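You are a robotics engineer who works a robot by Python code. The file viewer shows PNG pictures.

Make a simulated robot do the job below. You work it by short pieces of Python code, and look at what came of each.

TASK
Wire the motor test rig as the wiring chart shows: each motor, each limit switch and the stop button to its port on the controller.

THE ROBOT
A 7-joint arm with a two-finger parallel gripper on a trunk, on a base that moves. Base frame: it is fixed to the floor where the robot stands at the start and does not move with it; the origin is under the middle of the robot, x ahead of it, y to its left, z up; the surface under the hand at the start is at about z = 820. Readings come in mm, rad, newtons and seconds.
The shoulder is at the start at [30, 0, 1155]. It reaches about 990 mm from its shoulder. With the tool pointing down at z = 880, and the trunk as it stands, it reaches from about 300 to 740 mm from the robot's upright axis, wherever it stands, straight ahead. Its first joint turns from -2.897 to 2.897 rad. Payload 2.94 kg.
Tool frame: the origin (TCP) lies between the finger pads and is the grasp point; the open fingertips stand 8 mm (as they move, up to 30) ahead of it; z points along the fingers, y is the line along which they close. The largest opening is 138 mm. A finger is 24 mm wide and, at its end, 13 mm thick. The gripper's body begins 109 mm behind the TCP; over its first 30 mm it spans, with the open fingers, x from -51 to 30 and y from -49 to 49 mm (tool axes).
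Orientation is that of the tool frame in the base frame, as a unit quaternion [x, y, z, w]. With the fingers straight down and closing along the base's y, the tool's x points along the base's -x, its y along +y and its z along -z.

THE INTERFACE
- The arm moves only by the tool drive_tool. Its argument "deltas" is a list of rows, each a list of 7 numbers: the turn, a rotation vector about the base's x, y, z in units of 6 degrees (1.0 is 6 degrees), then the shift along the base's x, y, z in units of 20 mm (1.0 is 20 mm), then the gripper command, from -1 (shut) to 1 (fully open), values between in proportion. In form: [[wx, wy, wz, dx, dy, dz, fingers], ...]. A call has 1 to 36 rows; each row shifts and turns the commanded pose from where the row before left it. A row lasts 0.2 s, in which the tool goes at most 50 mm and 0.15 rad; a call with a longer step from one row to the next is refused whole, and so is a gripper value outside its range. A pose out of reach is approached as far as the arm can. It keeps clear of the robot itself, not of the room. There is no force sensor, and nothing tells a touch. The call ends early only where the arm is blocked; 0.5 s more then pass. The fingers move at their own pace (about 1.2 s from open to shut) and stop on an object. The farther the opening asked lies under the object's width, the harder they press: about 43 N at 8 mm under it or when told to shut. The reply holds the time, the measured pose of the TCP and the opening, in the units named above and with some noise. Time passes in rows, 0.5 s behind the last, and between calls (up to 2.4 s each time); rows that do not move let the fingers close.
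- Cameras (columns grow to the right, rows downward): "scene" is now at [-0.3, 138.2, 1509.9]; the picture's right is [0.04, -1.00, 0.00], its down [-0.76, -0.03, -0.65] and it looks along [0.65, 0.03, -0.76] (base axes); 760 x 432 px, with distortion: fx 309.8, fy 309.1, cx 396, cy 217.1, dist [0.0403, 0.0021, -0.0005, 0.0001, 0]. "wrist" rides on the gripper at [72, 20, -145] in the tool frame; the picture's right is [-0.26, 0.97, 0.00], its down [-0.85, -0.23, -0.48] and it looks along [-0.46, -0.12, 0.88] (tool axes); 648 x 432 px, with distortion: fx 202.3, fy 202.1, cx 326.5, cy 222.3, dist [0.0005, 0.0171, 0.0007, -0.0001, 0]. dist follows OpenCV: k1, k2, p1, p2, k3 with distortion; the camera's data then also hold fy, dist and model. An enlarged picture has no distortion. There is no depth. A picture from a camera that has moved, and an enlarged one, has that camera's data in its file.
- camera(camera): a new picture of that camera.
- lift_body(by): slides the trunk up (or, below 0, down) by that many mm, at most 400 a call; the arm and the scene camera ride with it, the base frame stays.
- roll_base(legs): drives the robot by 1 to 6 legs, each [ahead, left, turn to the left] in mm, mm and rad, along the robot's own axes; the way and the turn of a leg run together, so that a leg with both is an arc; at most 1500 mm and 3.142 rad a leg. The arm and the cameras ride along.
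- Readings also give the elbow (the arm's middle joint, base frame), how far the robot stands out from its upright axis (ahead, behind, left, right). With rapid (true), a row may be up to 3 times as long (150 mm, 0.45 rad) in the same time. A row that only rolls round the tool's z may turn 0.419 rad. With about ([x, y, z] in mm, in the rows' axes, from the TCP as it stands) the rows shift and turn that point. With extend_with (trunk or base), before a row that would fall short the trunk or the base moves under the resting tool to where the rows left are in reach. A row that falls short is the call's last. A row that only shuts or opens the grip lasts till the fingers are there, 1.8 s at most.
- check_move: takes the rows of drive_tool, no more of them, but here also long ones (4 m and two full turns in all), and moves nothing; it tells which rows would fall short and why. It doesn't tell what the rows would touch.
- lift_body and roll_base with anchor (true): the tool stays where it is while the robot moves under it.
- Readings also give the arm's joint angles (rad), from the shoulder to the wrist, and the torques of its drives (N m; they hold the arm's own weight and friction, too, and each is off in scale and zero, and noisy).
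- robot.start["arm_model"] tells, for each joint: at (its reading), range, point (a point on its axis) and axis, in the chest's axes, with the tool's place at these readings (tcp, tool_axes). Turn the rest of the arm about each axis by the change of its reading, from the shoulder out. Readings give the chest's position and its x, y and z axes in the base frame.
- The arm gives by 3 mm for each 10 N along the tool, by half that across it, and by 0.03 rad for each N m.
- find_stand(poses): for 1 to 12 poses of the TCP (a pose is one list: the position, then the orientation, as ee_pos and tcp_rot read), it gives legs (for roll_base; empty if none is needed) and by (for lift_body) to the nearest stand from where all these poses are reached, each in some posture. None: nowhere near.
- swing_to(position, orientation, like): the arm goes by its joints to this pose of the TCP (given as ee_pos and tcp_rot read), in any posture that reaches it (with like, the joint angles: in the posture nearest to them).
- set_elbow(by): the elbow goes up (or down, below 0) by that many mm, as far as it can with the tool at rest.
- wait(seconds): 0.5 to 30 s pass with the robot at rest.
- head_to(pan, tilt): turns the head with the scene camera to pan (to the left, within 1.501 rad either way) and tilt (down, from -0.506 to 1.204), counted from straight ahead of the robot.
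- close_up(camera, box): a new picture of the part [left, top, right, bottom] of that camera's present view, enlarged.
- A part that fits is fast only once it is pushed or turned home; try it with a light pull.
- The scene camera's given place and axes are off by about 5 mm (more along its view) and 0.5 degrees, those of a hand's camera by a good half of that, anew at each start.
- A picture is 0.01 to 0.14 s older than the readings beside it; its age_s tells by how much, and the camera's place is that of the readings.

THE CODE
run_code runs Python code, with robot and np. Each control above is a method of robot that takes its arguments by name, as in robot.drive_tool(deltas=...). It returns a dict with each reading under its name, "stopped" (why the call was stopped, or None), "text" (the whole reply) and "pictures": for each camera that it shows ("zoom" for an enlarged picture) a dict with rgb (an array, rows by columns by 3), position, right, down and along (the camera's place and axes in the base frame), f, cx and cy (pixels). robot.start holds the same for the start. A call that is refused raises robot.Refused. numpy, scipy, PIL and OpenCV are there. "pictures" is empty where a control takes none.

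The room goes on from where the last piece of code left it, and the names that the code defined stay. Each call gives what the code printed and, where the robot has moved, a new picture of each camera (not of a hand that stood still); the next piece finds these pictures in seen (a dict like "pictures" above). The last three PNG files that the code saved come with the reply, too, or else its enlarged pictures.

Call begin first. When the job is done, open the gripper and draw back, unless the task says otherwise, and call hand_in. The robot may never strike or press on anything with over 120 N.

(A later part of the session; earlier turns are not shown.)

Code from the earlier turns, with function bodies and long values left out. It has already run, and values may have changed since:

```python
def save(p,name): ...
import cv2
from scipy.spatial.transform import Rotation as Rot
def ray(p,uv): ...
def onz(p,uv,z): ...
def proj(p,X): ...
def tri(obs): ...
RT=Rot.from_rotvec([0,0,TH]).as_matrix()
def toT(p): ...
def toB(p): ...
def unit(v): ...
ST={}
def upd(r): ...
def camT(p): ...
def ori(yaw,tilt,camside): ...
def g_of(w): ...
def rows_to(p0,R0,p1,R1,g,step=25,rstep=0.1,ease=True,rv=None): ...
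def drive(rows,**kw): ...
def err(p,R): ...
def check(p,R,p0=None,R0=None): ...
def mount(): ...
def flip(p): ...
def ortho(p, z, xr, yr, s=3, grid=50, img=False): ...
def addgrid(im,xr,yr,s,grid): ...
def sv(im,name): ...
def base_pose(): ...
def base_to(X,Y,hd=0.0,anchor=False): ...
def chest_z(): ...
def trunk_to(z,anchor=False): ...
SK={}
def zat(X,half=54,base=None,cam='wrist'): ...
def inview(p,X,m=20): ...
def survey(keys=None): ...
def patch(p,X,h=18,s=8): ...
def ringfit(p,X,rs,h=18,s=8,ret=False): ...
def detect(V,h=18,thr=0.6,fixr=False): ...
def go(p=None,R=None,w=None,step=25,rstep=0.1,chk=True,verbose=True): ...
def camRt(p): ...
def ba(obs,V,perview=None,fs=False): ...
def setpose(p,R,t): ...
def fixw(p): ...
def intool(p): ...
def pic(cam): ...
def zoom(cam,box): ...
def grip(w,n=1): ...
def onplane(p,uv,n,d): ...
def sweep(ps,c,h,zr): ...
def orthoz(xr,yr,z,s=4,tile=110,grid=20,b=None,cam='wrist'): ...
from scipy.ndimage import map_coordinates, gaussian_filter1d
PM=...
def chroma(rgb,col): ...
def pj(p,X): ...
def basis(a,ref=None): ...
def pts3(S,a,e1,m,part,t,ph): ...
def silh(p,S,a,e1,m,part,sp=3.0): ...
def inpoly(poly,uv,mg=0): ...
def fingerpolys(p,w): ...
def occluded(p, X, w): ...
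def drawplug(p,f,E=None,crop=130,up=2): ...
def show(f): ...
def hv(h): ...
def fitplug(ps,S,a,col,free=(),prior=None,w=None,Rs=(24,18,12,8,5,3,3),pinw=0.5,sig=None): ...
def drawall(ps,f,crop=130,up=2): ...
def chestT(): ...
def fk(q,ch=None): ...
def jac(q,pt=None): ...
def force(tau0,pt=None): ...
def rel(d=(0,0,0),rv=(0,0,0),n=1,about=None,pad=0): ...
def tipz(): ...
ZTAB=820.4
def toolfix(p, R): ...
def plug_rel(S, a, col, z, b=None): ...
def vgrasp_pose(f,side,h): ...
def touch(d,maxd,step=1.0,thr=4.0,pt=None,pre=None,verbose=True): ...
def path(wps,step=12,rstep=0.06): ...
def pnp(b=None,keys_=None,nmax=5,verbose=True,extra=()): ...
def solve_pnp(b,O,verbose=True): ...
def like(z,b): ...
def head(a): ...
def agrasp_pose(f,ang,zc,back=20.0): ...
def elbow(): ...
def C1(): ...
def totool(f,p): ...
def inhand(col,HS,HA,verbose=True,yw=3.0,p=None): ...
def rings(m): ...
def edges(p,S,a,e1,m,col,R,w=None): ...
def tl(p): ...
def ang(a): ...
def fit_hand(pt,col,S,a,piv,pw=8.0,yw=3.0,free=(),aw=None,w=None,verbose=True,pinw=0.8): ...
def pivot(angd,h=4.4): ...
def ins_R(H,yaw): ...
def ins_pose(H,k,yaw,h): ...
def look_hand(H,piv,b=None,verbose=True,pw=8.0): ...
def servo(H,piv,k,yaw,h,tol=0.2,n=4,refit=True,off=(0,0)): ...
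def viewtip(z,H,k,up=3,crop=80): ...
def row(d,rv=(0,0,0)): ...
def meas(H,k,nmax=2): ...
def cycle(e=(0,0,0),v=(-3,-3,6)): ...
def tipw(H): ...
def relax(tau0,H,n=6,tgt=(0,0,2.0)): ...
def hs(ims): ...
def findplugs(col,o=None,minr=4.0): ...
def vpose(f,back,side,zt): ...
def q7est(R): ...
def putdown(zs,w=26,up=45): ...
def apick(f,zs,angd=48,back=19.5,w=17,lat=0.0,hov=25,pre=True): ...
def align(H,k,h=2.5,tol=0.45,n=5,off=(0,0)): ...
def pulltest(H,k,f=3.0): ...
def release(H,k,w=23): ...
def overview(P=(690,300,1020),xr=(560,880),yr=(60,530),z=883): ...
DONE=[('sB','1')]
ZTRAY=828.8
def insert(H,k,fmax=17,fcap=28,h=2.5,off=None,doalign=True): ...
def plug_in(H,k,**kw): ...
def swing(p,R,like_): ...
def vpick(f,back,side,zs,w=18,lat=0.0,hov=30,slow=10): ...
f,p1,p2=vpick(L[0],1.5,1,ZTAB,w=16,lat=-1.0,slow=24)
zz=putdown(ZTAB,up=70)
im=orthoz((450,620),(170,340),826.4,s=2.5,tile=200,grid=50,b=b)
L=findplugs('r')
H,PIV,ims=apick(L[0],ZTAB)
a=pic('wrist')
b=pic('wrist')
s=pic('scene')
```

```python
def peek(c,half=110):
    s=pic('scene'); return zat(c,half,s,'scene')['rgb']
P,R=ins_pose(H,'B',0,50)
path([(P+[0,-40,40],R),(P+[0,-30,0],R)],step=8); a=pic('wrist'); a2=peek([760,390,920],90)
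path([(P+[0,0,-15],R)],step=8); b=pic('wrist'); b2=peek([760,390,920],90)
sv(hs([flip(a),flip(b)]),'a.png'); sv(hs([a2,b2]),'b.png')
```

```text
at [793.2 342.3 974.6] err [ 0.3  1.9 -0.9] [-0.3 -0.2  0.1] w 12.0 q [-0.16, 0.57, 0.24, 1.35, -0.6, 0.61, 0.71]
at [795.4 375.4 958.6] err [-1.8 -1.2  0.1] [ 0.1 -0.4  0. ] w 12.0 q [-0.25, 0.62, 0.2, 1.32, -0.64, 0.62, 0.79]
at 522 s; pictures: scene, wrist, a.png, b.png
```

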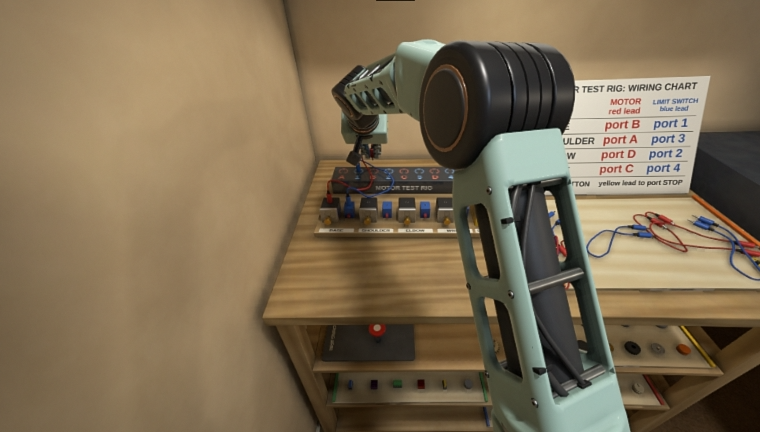

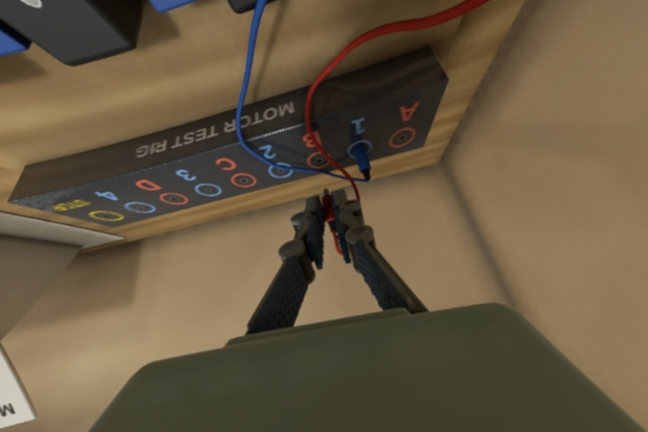

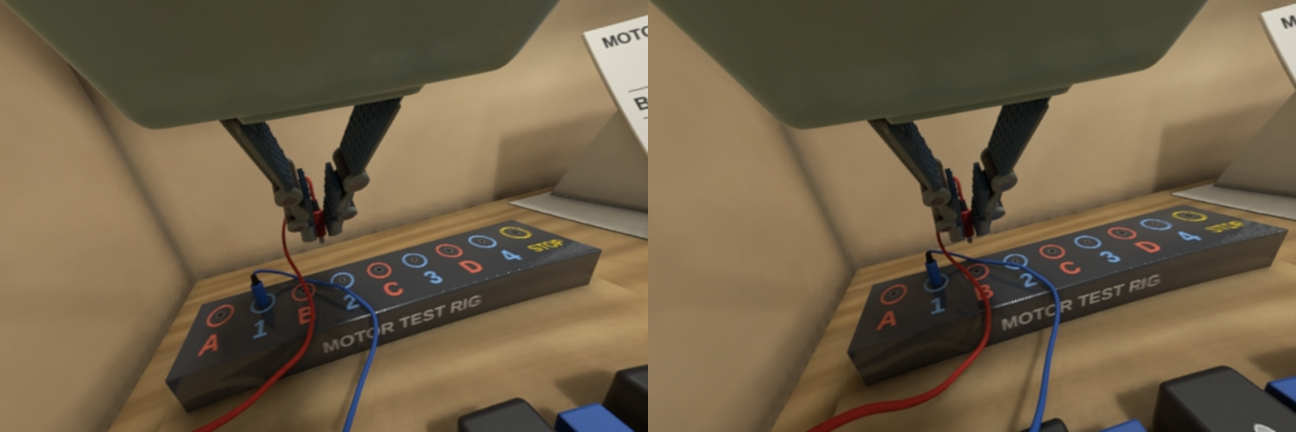

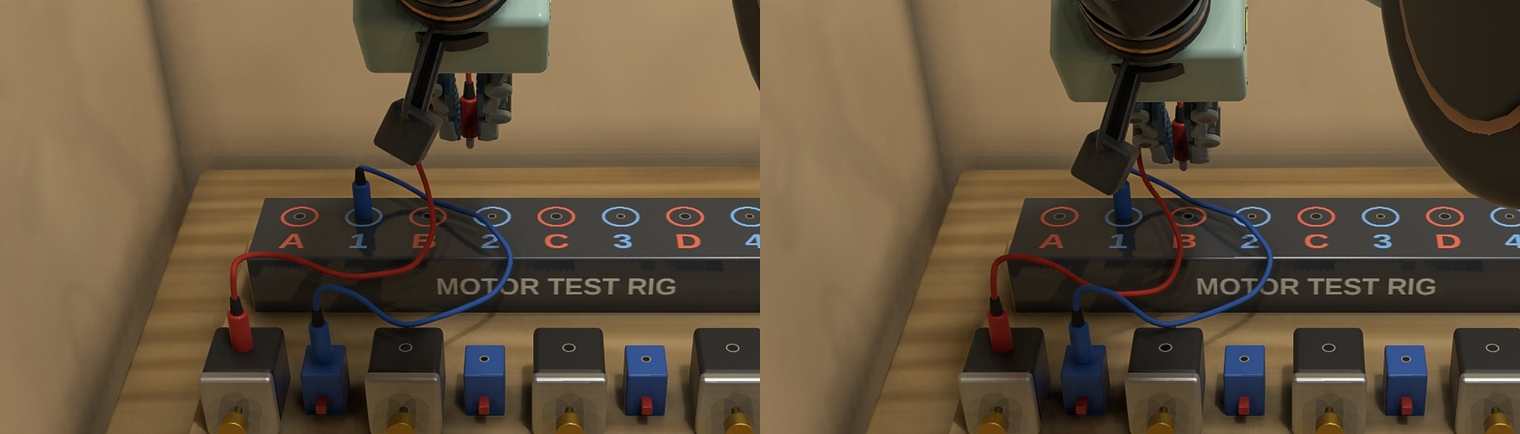

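```python
def around(k,h=45,s=5):
    X=SK[k]; xr=(X[0]-h,X[0]+h); yr=(X[1]-h,X[1]+h)
    b=pnp(verbose=False); a=orthoz(xr,yr,X[2],s=s,tile=200,grid=10,b=b)
    c=orthoz(xr,yr,X[2],s=s,tile=200,grid=10,cam='scene'); print('wrist cam',b['position'],'scene cam',ST['ortho'][5][0]['position'])
    return a,c
a,c=around('B')
z=zat(SK['B']+[0,0,15])
sv(hs([a,c,flip(z)]),'a.png')
```

```text
wrist cam [ 642.9  392.5 1021.9] scene cam [  60.5  301.2 1349.2]
at 522 s; pictures: a.png
```

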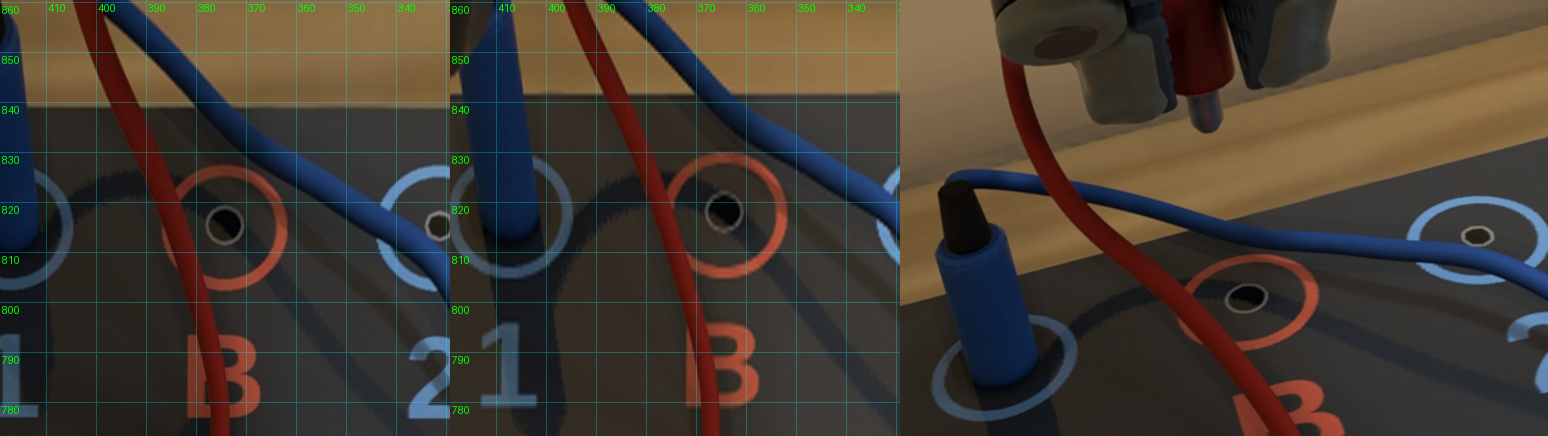

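```python
H,z,b=look_hand(H,PIV)
H,z,b=servo(H,PIV,'B',0,30,tol=1.5,n=1,off=(-20,-3))
H,z1,b=servo(H,PIV,'B',0,12,tol=1.5,n=1,off=(-20,-3)); t0=ST['tau'].copy()
rel([0,0,-9],n=4); e,z2,b=meas(H,'B'); print(e,force(t0,tipw(H)))
rel([20,3,0],n=8); e,z3,b=meas(H,'B'); print(e,force(t0,tipw(H)))
sv(hs([flip(z1),flip(z2),flip(z3)]),'a.png'); sv(peek([790,380,900],63),'b.png')
```

```text
hand S [4.01, 0.19, 37.43] ang 42.66 ay -0.79 tip [10.32, 0.07, 44.27] pivoff 0.03 back 18.8 n 104 med 0.48 {}
servo e [-20.63, -3.67, -4.59] rv [0.6, -1.9, -0.0] ang 42.6 tip [10.32, 0.07, 44.29] pnp 5 med 0.5
servo e [0.94, 0.27, -0.5] rv [0.1, 0.1, -0.2] ang 42.8 tip [10.37, 0.05, 44.24] pnp 4 med 0.27
servo e [0.95, 0.27, -18.51] rv [0.1, 0.1, -0.2] ang 42.8 tip [10.37, 0.05, 44.23] pnp 4 med 0.27
servo e [0.58, -0.3, 0.65] rv [0.1, -0.4, -0.1] ang 43.3 tip [10.58, 0.07, 44.08] pnp 3 med 0.36
[-19.9  -2.1   3.4] [ 0.4 -0.2  0.4]
[0.8 1.9 3. ] [ 2.1  0.4 -1.1]
at 527 s; pictures: scene, wrist, a.png, b.png
```

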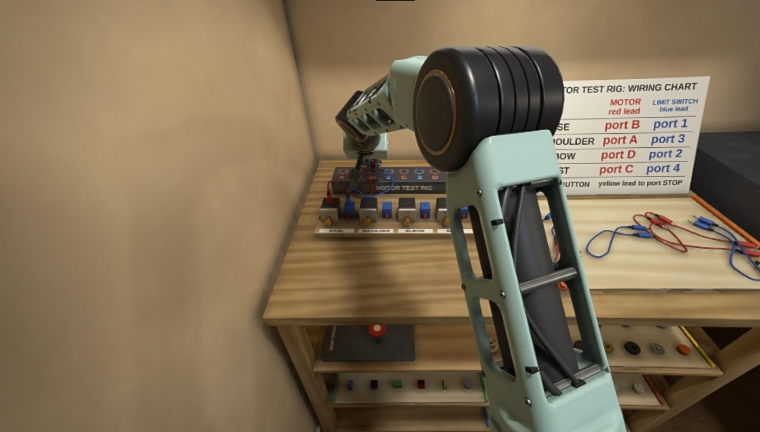

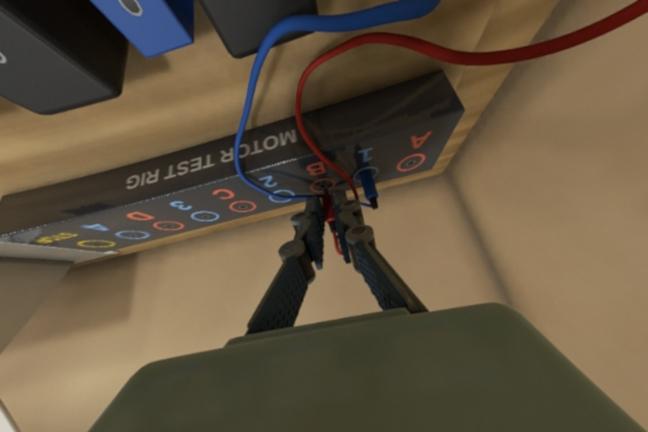

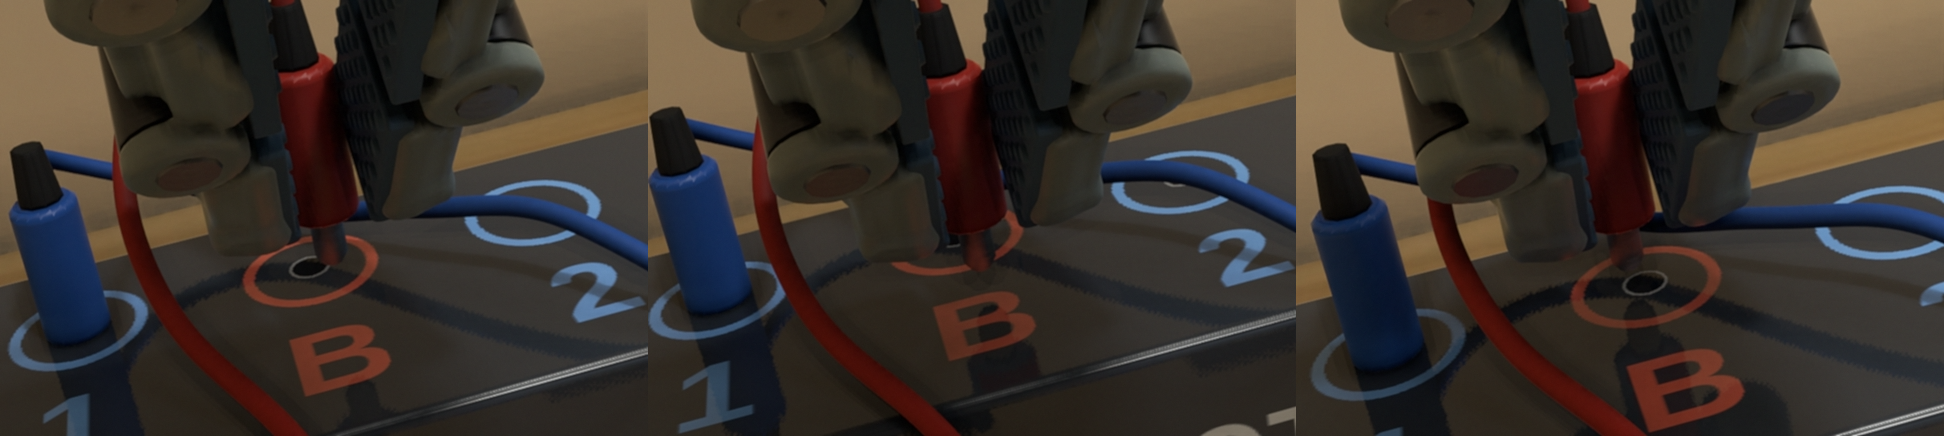

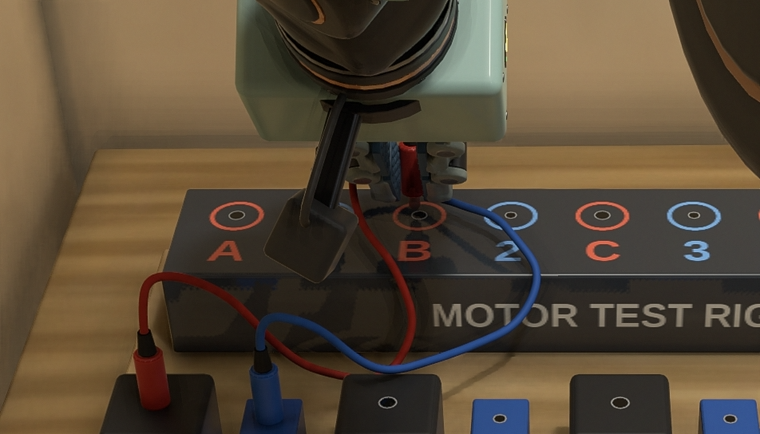

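```python
rel([0,-2,-1.0],n=1); rel([20,-6,0],n=8); e,z1,b=meas(H,'B'); print(e,force(t0,tipw(H)))
rel([-e[0],-e[1],2.5-e[2]],n=8); upd(robot.wait(seconds=1)); e,z2,b=meas(H,'B'); print(e,force(t0,tipw(H)))
sv(hs([flip(z1),flip(z2)]),'a.png'); sv(peek([790,380,900],63),'b.png')
```

```text
[20.8 -6.8  2.1] [ 2.6  0.5 -1.7]
[ 0.1 -0.1  2.7] [ 1.3 -0.  -0.9]
at 532 s; pictures: scene, wrist, a.png, b.png
```

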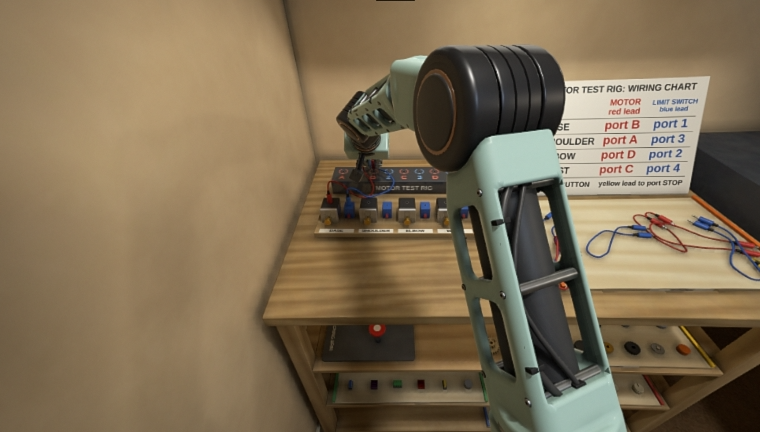

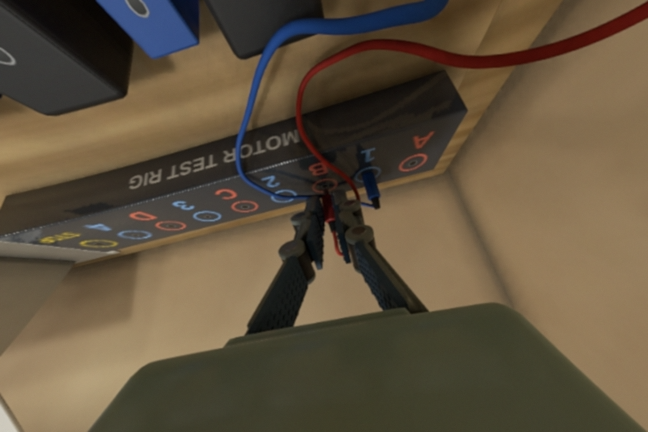

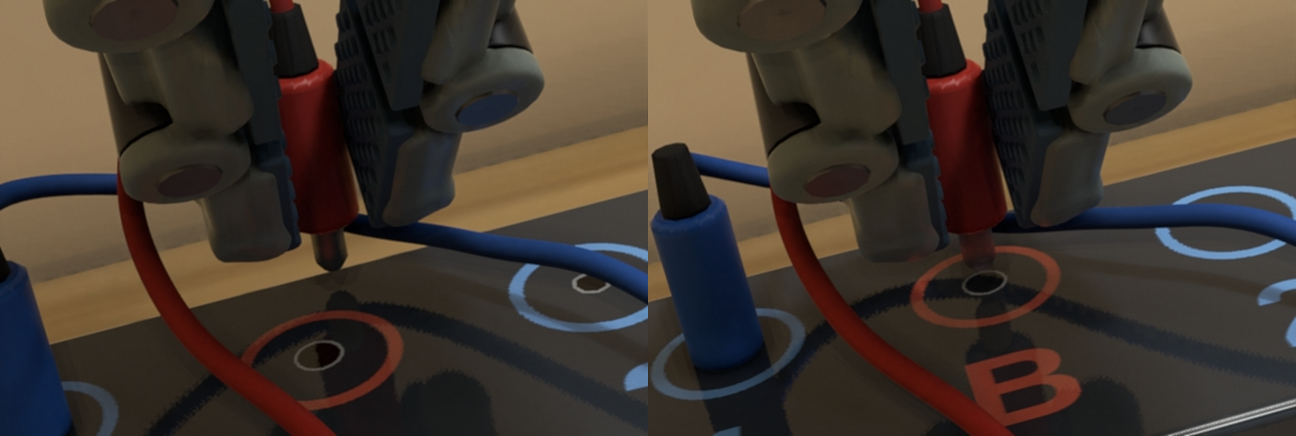

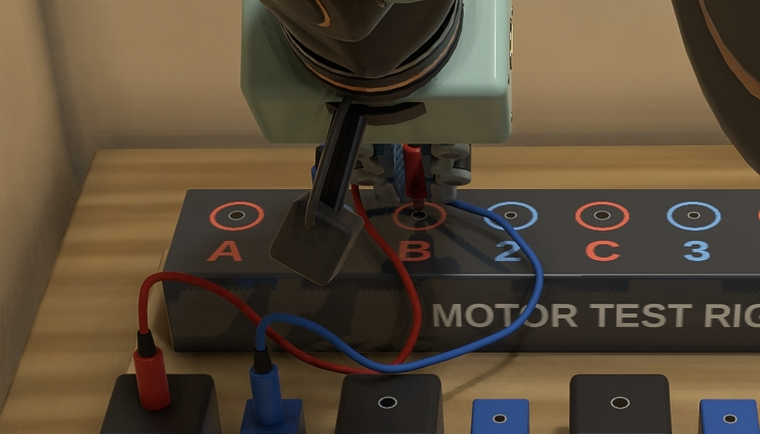

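```python
H,z,b=look_hand(H,PIV)
ok=plug_in(H,'B',fcap=22)
sv(flip(zat(SK['B']+[0,0,15])),'b.png')
```

```text
hand S [4.95, 0.28, 36.88] ang 45.82 ay -0.58 tip [11.62, 0.19, 43.36] pivoff 0.02 back 19.1 n 100 med 0.5 {}
align [0.91, 0.27, 2.41] 4
align [0.77, -0.15, 2.45] 4
(0.8 -0.3 1.6|-1 -0 1) (0.3 -0.0 -0.3|-1 -0 1) (0.0 0.0 -0.6|-1 -0 1) (0.0 0.0 -1.8|-0 -0 2) (0.0 0.0 -2.7|-0 -1 4) (0.1 0.1 -3.3|-0 -1 5) (0.1 0.1 -3.5|-1 -1 7) (0.0 0.1 -4.5|-0 -1 8) (0.0 0.1 -4.6|-2 -1 10) (0.1 0.0 -5.4|1 -0 10) (0.1 0.1 -5.8|-2 -1 12) (0.0 0.1 -5.9|-1 -0 13) (-0.0 0.1 -9.2|1 1 10) (0.0 0.1 -10.1|-4 -1 12) (0.1 0.1 -10.0|1 0 12) (0.1 0.1 -10.0|-0 -0 16) (0.1 0.1 -10.1|-4 -0 18)
seated
pull [np.float64(14.1), np.float64(11.4), np.float64(7.7), np.float64(5.1), np.float64(3.0), np.float64(0.8), np.float64(-1.0), np.float64(-2.6), np.float64(-4.5)] depth -10.05 -> -10.09
holds True
at 546 s; pictures: scene, wrist, a.png, b.png
```

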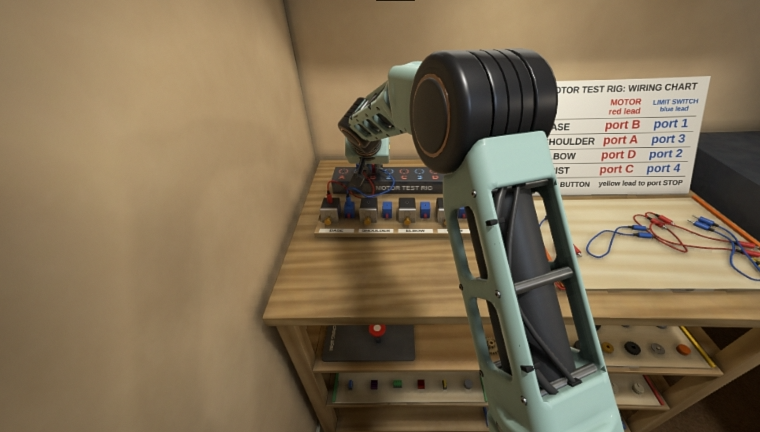

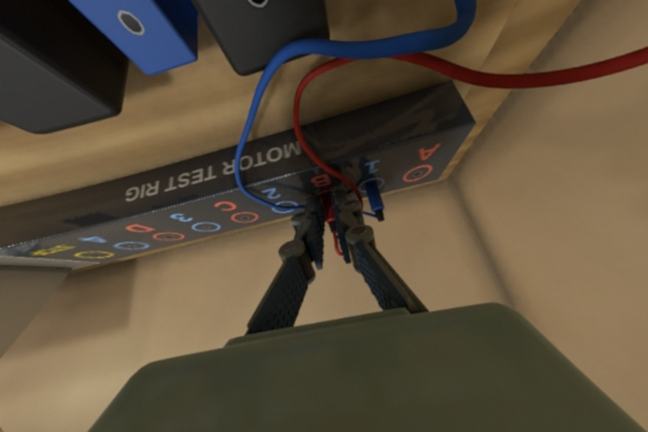

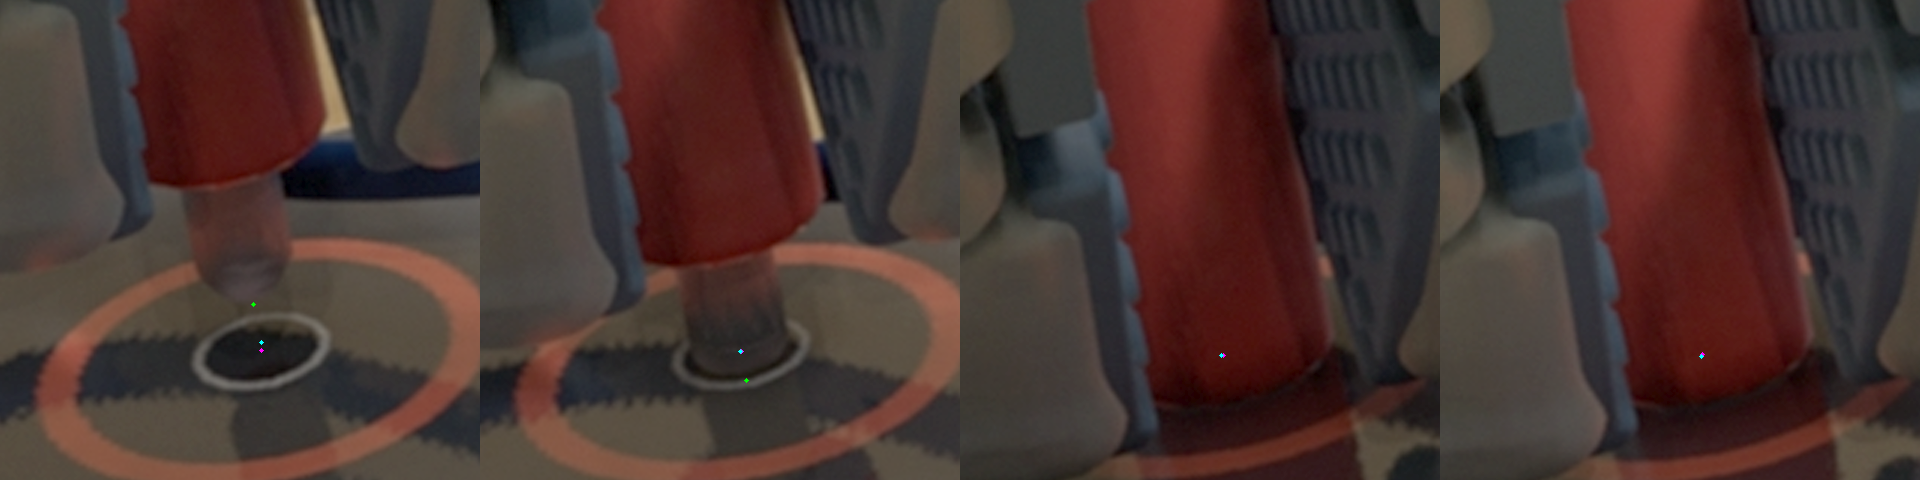

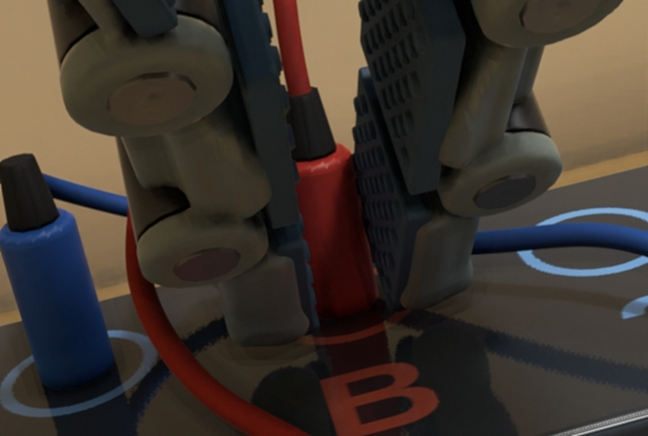

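```python
ims=release(H,'B',w=20); sv(hs(ims),'a.png'); DONE.append(('mB','B'))
trunk_to(1120,anchor=True)
def overview(P=(700,320,1020),xr=(560,880),yr=(60,530),z=883):
    go(P,ori(0,-2,-1),w=138,step=18); b=pic('wrist'); return orthoz(xr,yr,z,s=2.6,tile=170,grid=50,b=b)
sv(overview((720,340,1020)),'b.png')
```

```text
relaxed [0.4 0.9 1.6]
width 19.4
chest 1121.5 tcp [745.9 373.8 991.6]
at [ 719.4  339.8 1019.4] err [0.6 0.2 0.6] [-0.2 -0.2  0.1] w 137.2 q [-0.11, 1.01, 0.47, 0.69, -0.37, 1.53, 0.4]
at 555 s; pictures: scene, wrist, a.png, b.png
```

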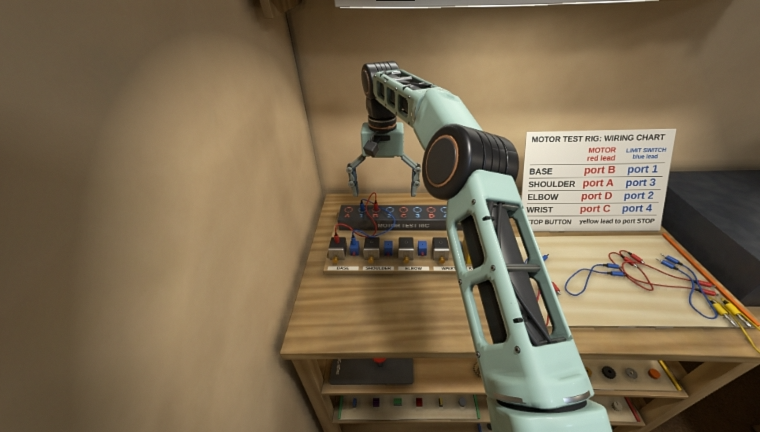

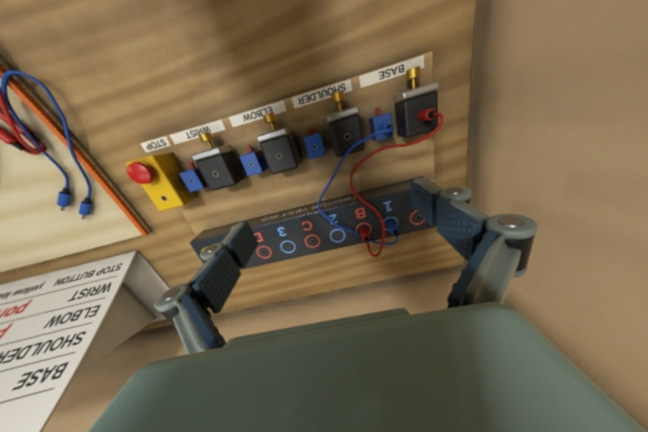

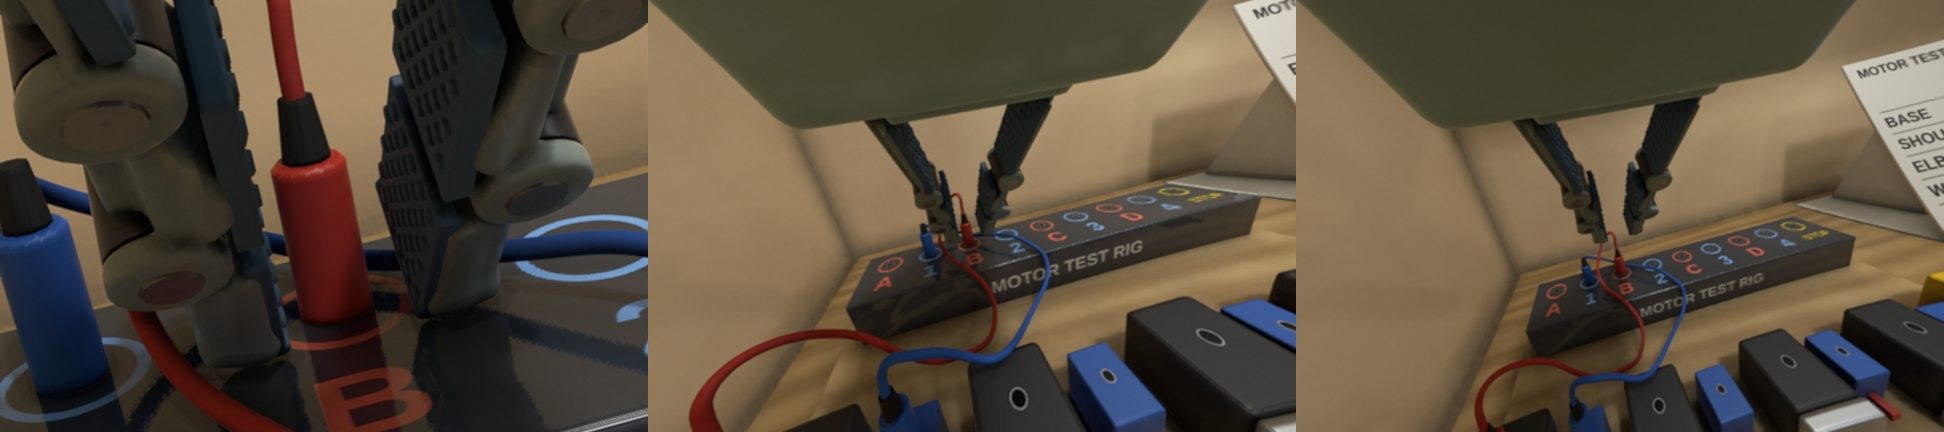

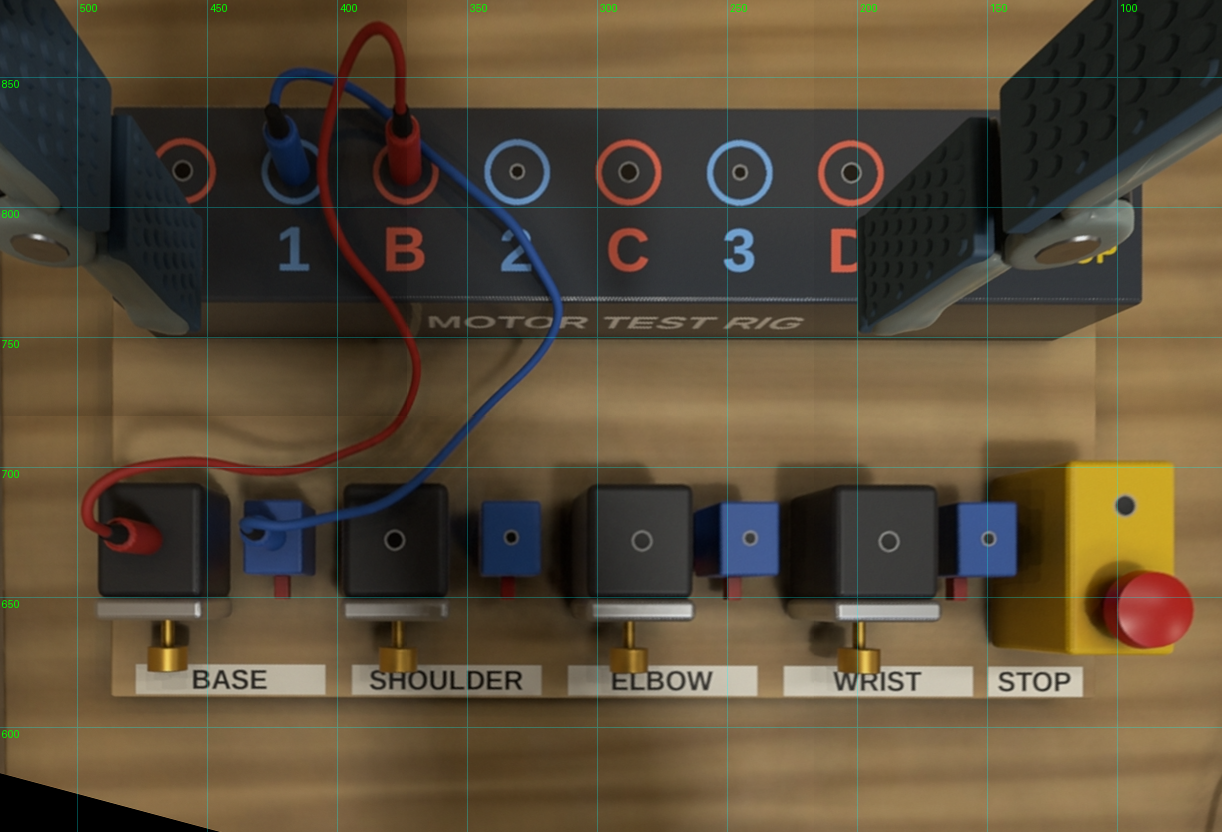

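```python
go([560,170,1040],ori(0,0,-1),w=100)
base_to(50,-60)
trunk_to(1170)
upd(robot.head_to(pan=0.0,tilt=0.75))
go([590,-60,930],ori(0,-5,-1),w=138)
b=pic('wrist'); sv(orthoz((430,700),(-150,30),834.8,s=3.6,tile=120,grid=50,b=b),'a.png'); L=findplugs('r')
sv(peek([560,-60,835],63),'b.png')
```

```text
at [ 560.1  170.9 1040.5] err [-0.1 -0.9 -0.5] [-0.1 -0.1 -0. ] w 100.3 q [0.41, 0.39, 0.54, 1.72, -0.22, 1.1, 0.19]
base (array([ 50.2, -64.1]), 0.003999999999999948) tcp [ 557.6  -59.1 1041.3]
chest 1168.0 tcp [ 557.8  -58.2 1088.7]
at [591.8 -60.7 930.1] err [-1.8  0.7 -0.1] [-0.1  0.1  0.1] w 137.0 q [0.29, 0.74, 0.41, 1.64, -0.34, 0.92, 0.26]
at 565 s; pictures: scene, wrist, a.png, b.png
```

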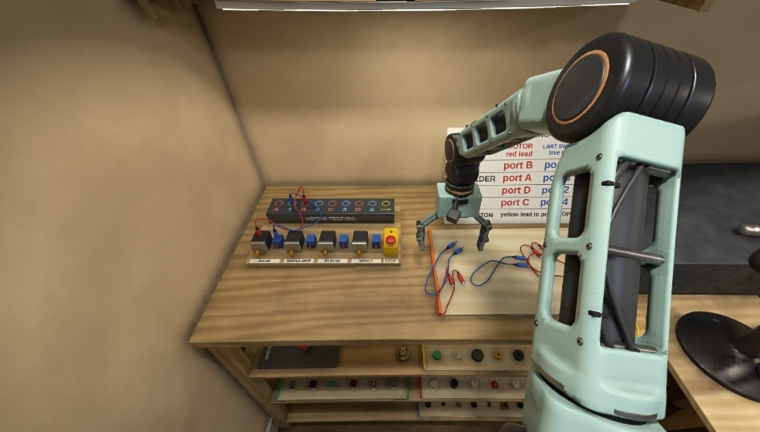

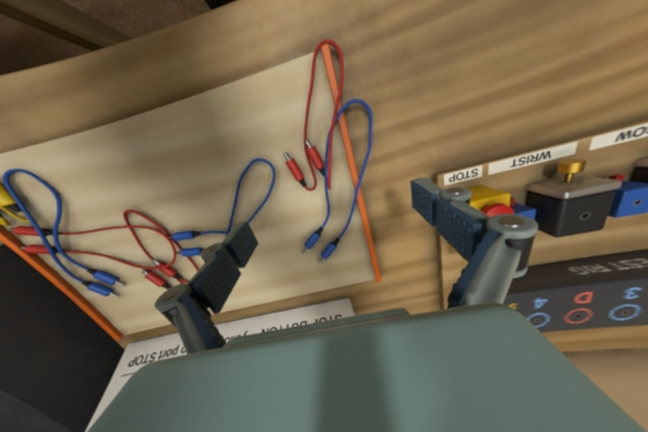

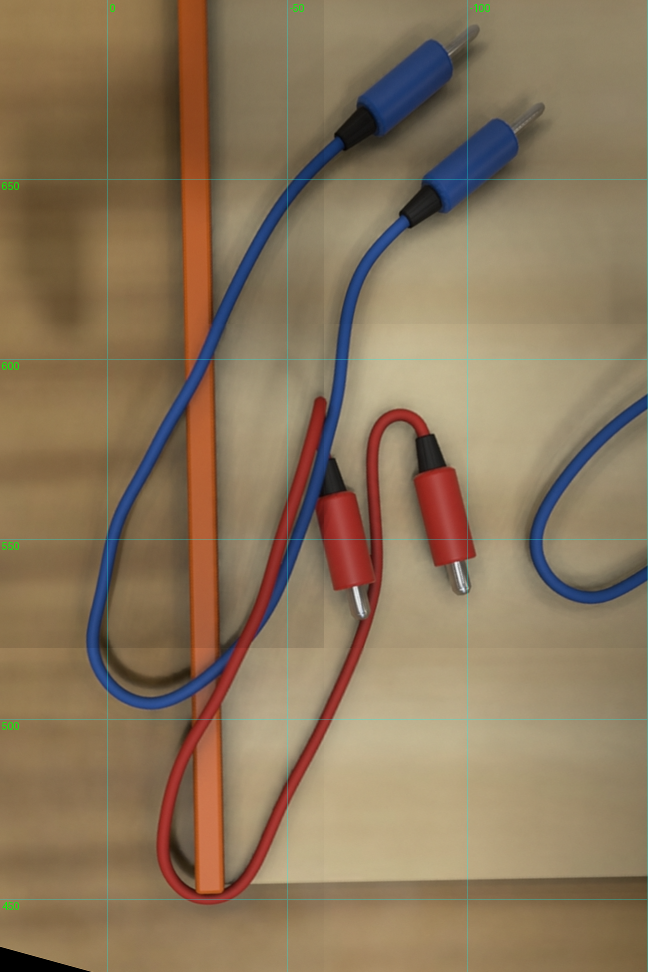

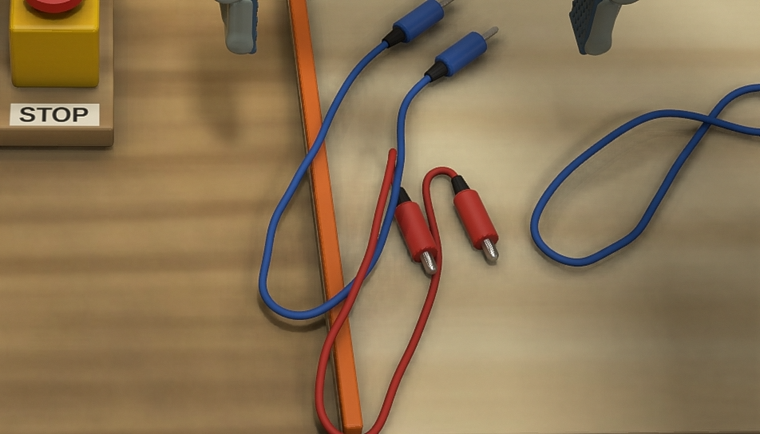

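```python
def findplugs(col,o=None,minr=3.8):
    im,xr,yr,z,s,zs=o or ST['ortho']; c=cv2.GaussianBlur(chroma(im,col),(0,0),1); m=(c>{'b':0.05,'r':0.13,'y':0.2}[col]).astype(np.uint8)
    m=cv2.morphologyEx(m,cv2.MORPH_CLOSE,np.ones((3,3),np.uint8))
    k=int(minr*s); m2=cv2.morphologyEx(m,cv2.MORPH_OPEN,cv2.getStructuringElement(cv2.MORPH_ELLIPSE,(2*k+1,2*k+1)))
    n,lab=cv2.connectedComponents(m2); out=[]
    for i in range(1,n):
        r,cc=np.nonzero(lab==i); P=np.c_[xr[1]-(r+.5)/s,yr[1]-(cc+.5)/s]; A=len(r)/s/s
        if not 170<A<650: continue
        c0=P.mean(0); w,v=np.linalg.eigh(np.cov(P.T)); a=v[:,1]
        def dark(sg):
            q=c0+sg*a*np.arange(16,22)[:,None]; return map_coordinates(im.max(2).astype(float),[(xr[1]-q[:,0])*s,(yr[1]-q[:,1])*s],order=1).mean()
        if dark(1)<dark(-1): a=-a
        out.append(dict(S=np.r_[c0+a*13,z],a=np.r_[a,0],col=col,m=PM[col])); print('plug',len(out)-1,np.round(c0,1),'head',round(head(a),1),'area',round(A),'len',round(np.sqrt(12*w[1]),1))
    return out
def mk(x,y,h,col,zs): return dict(S=np.array([x,y,zs+PM[col]['rb']]),a=hv(h),col=col,m=PM[col])
findplugs('r')
f,p1,p2=vpick(mk(543.6,-96.4,-167.8,'r',ZTRAY),12,1,ZTRAY,w=15.5,lat=0.8)
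R=ST['R'].copy()
path([([545,-85,960],R),([530,-40,1060],R)],step=8); a=peek([540,-50,900],90)
path([([520,0,1150],R)],step=8); b=peek([540,-30,900],90)
sv(hs([p1['rgb'],p2['rgb']]),'a.png'); sv(hs([a,b]),'b.png')
```

```text
plug 0 [553.7 -26.3] head 1.1 area 543 len 68.9
plug 1 [556.8 -93.4] head -166.1 area 303 len 25.7
plug 2 [549.5 -66.3] head -161.3 area 324 len 26.4
plug 3 [469.6 -28. ] head 1.1 area 323 len 40.8
at [553.3 -93.1 915.1] err [ 2.  -0.8  0.2] [ 0.1 -0.2 -0. ] w 15.4 q [0.43, 0.67, 0.47, 1.87, -0.44, 0.71, 0.08]
S [544.94, -96.62, 834.74] a [-0.969, -0.247, 0.0] head -165.7 n 93 med 0.5 {'rb': 5.95, 'Lb': 26.07, 'rp': 2.66, 'Lp': 9.31, 'ct': 1.78, 'rt': 1.67, 'rr': 3.7}
corr [ 0.8 -0.6  0.7] [-0.1 -0.   2.1]
touch [(1.0, 0.2, 837.2), (2.0, -0.1, 835.7), (3.0, -0.2, 836.2), (4.0, -0.2, 835.8), (5.0, 2.6, 835.7), (6.0, 3.8, 834.8)]
contact height 6.0
width 11.8
at [ 530.   -38.4 1059.9] err [ 0.  -1.6  0.1] [ 0.1 -0.   0. ] w 11.8 q [0.46, 0.36, 0.62, 1.87, -0.25, 0.98, 0.02]
at [ 520.9   -1.6 1148.1] err [-0.9  1.6  1.9] [ 0.1 -0.   0. ] w 11.8 q [0.42, 0.24, 0.66, 1.74, -0.16, 1.21, 0.04]
at 583 s; pictures: scene, wrist, a.png, b.png
```

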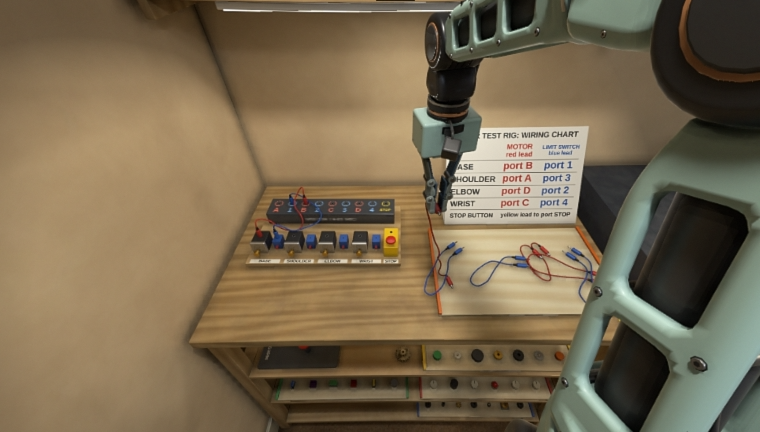

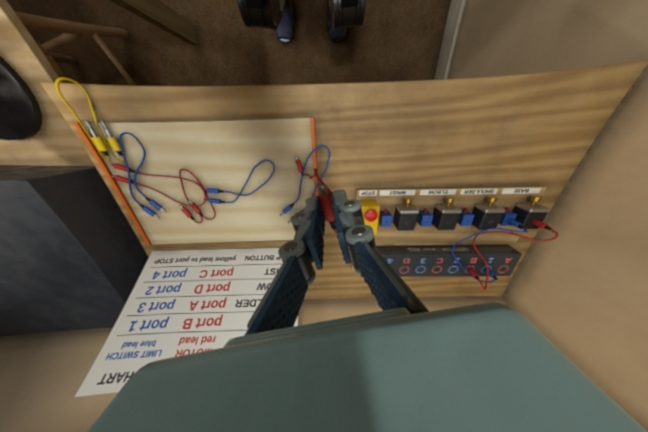

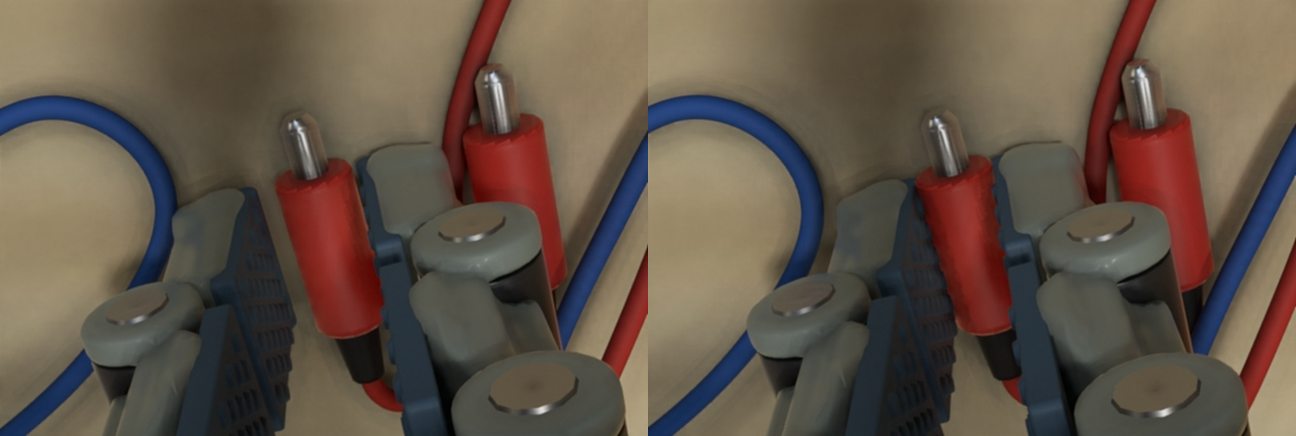

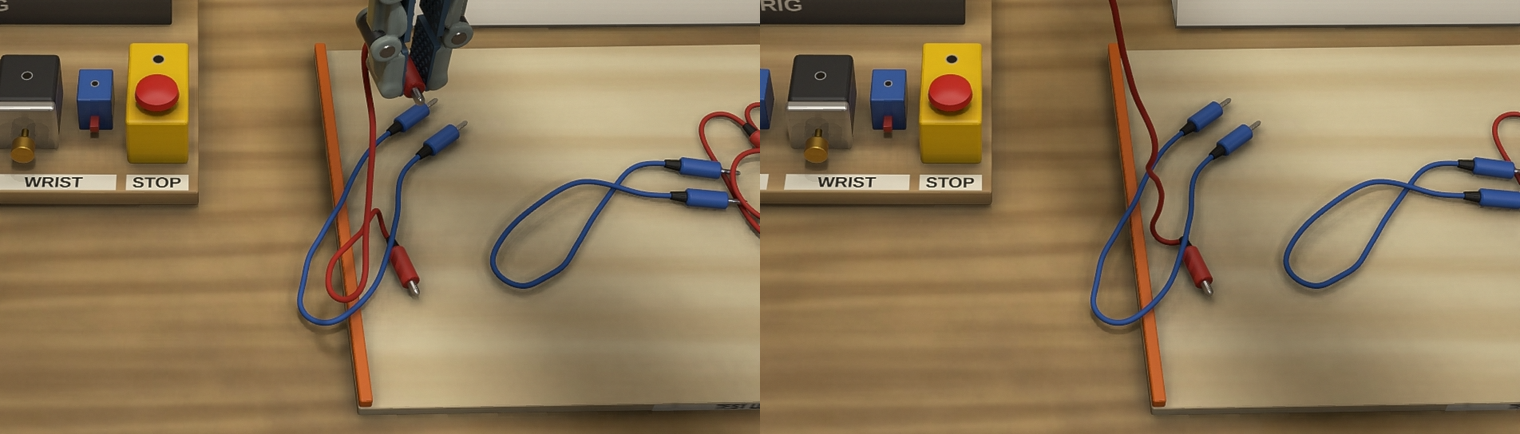

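```python
path([([520,10,1210],R)],step=5); a=peek([540,-30,900],90)
path([([510,30,1270],R)],step=5); b=peek([540,-30,900],90)
sv(hs([a,b]),'b.png'); print(ST['w'])
```

```text
at [ 519.5   10.7 1212.2] err [ 0.5 -0.7 -2.2] [0.  0.1 0. ] w 11.8 q [0.4, 0.21, 0.67, 1.6, -0.13, 1.38, 0.04]
at [ 510.5   31.1 1269.6] err [-0.5 -1.1  0.4] [-0.  -0.1 -0. ] w 11.8 q [0.36, 0.18, 0.68, 1.46, -0.12, 1.53, 0.07]
11.8
at 590 s; pictures: scene, wrist, b.png
```

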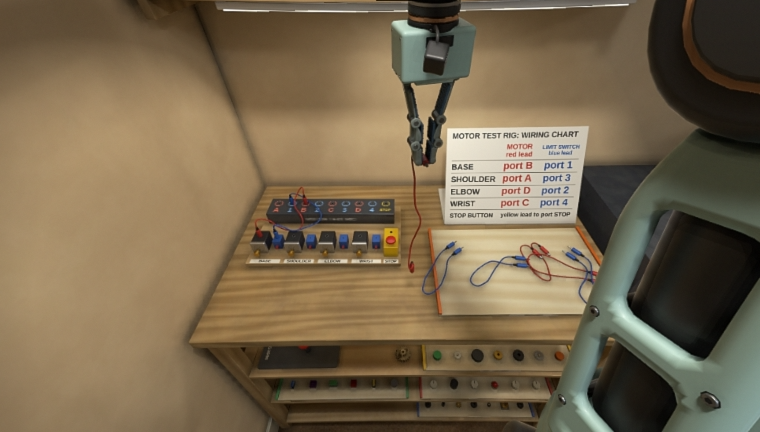

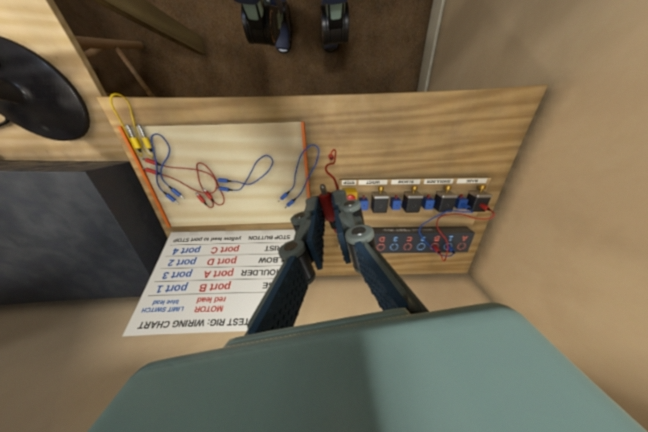

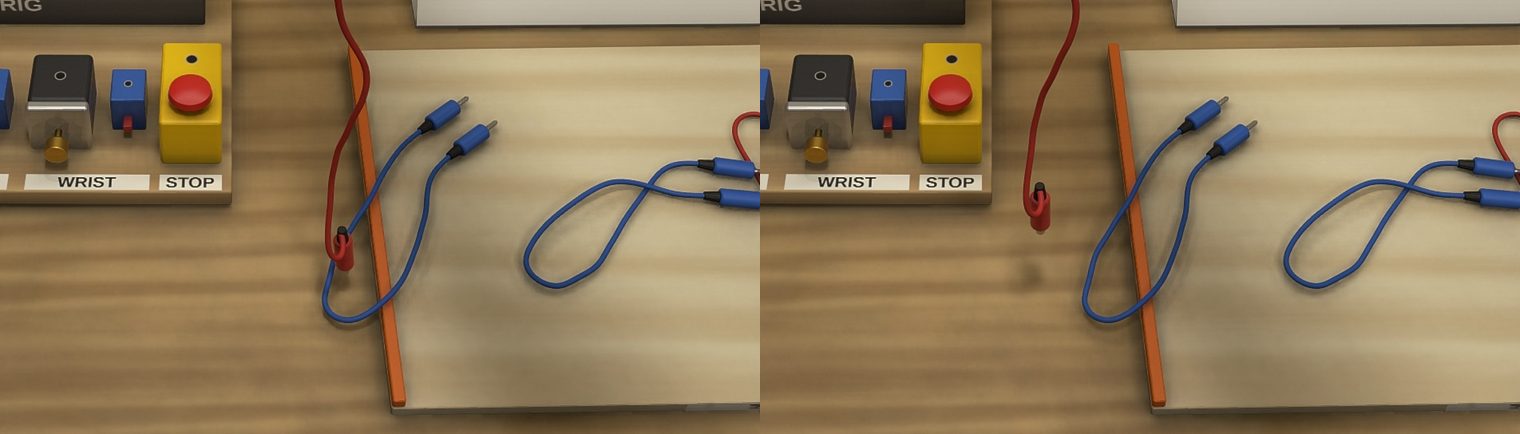

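```python
path([([480,100,1265],ori(-20,0,-1))],step=8)
base_to(40,170,anchor=True)
path([([480,110,1200],ori(-50,0,-1)),([480,180,1130],ori(-80,0,-1)),([480,290,1020],ori(-110,0,-1)),([490,370,920],ori(-130,0,-1)),([490,380,870],ori(-135,0,-1))],step=8,rstep=0.06); print(elbow())
a=peek([500,250,830],110)
zz=putdown(ZTAB,up=70)
go([520,260,1000],ori(-20,-5,-1),w=120)
b=pic('wrist'); sv(orthoz((400,620),(40,480),826.4,s=3,tile=150,grid=50,b=b),'a.png'); L=findplugs('r'); sv(a,'b.png')
```

```text
at [ 479.9   99.9 1262.8] err [0.1 0.1 2.2] [ 0.   0.  -0.2] w 11.8 q [0.19, 0.15, 0.67, 1.51, -0.1, 1.51, 0.82]
base (array([ 45.6, 172.2]), 0.0019999999999999463) tcp [ 478.6  101.5 1262.8]
at [490.7 381.9 869.4] err [-0.7 -1.9  0.6] [ 0.1 -0.1 -0.2] w 11.8 q [-0.52, 0.7, -0.08, 1.89, 0.09, 0.55, 2.74]
[ 297.6  300.2 1423.3]
touch [(1.0, 0.5, 826.2), (2.0, -0.6, 826.3), (3.0, 2.1, 826.3), (4.0, 1.8, 826.2), (5.0, 6.5, 826.2)]
width 25.6
at [ 520.5  260.6 1003.3] err [-0.5 -0.6 -3.3] [0.2 0.2 0.4] w 119.6 q [0.14, 0.49, 0.38, 1.82, -0.16, 0.94, 0.67]
plug 0 [490.4 169.9] head -133.7 area 327 len 26.0
plug 1 [489.5 381.5] head 43.5 area 319 len 26.4
at 625 s; pictures: scene, wrist, a.png, b.png
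```

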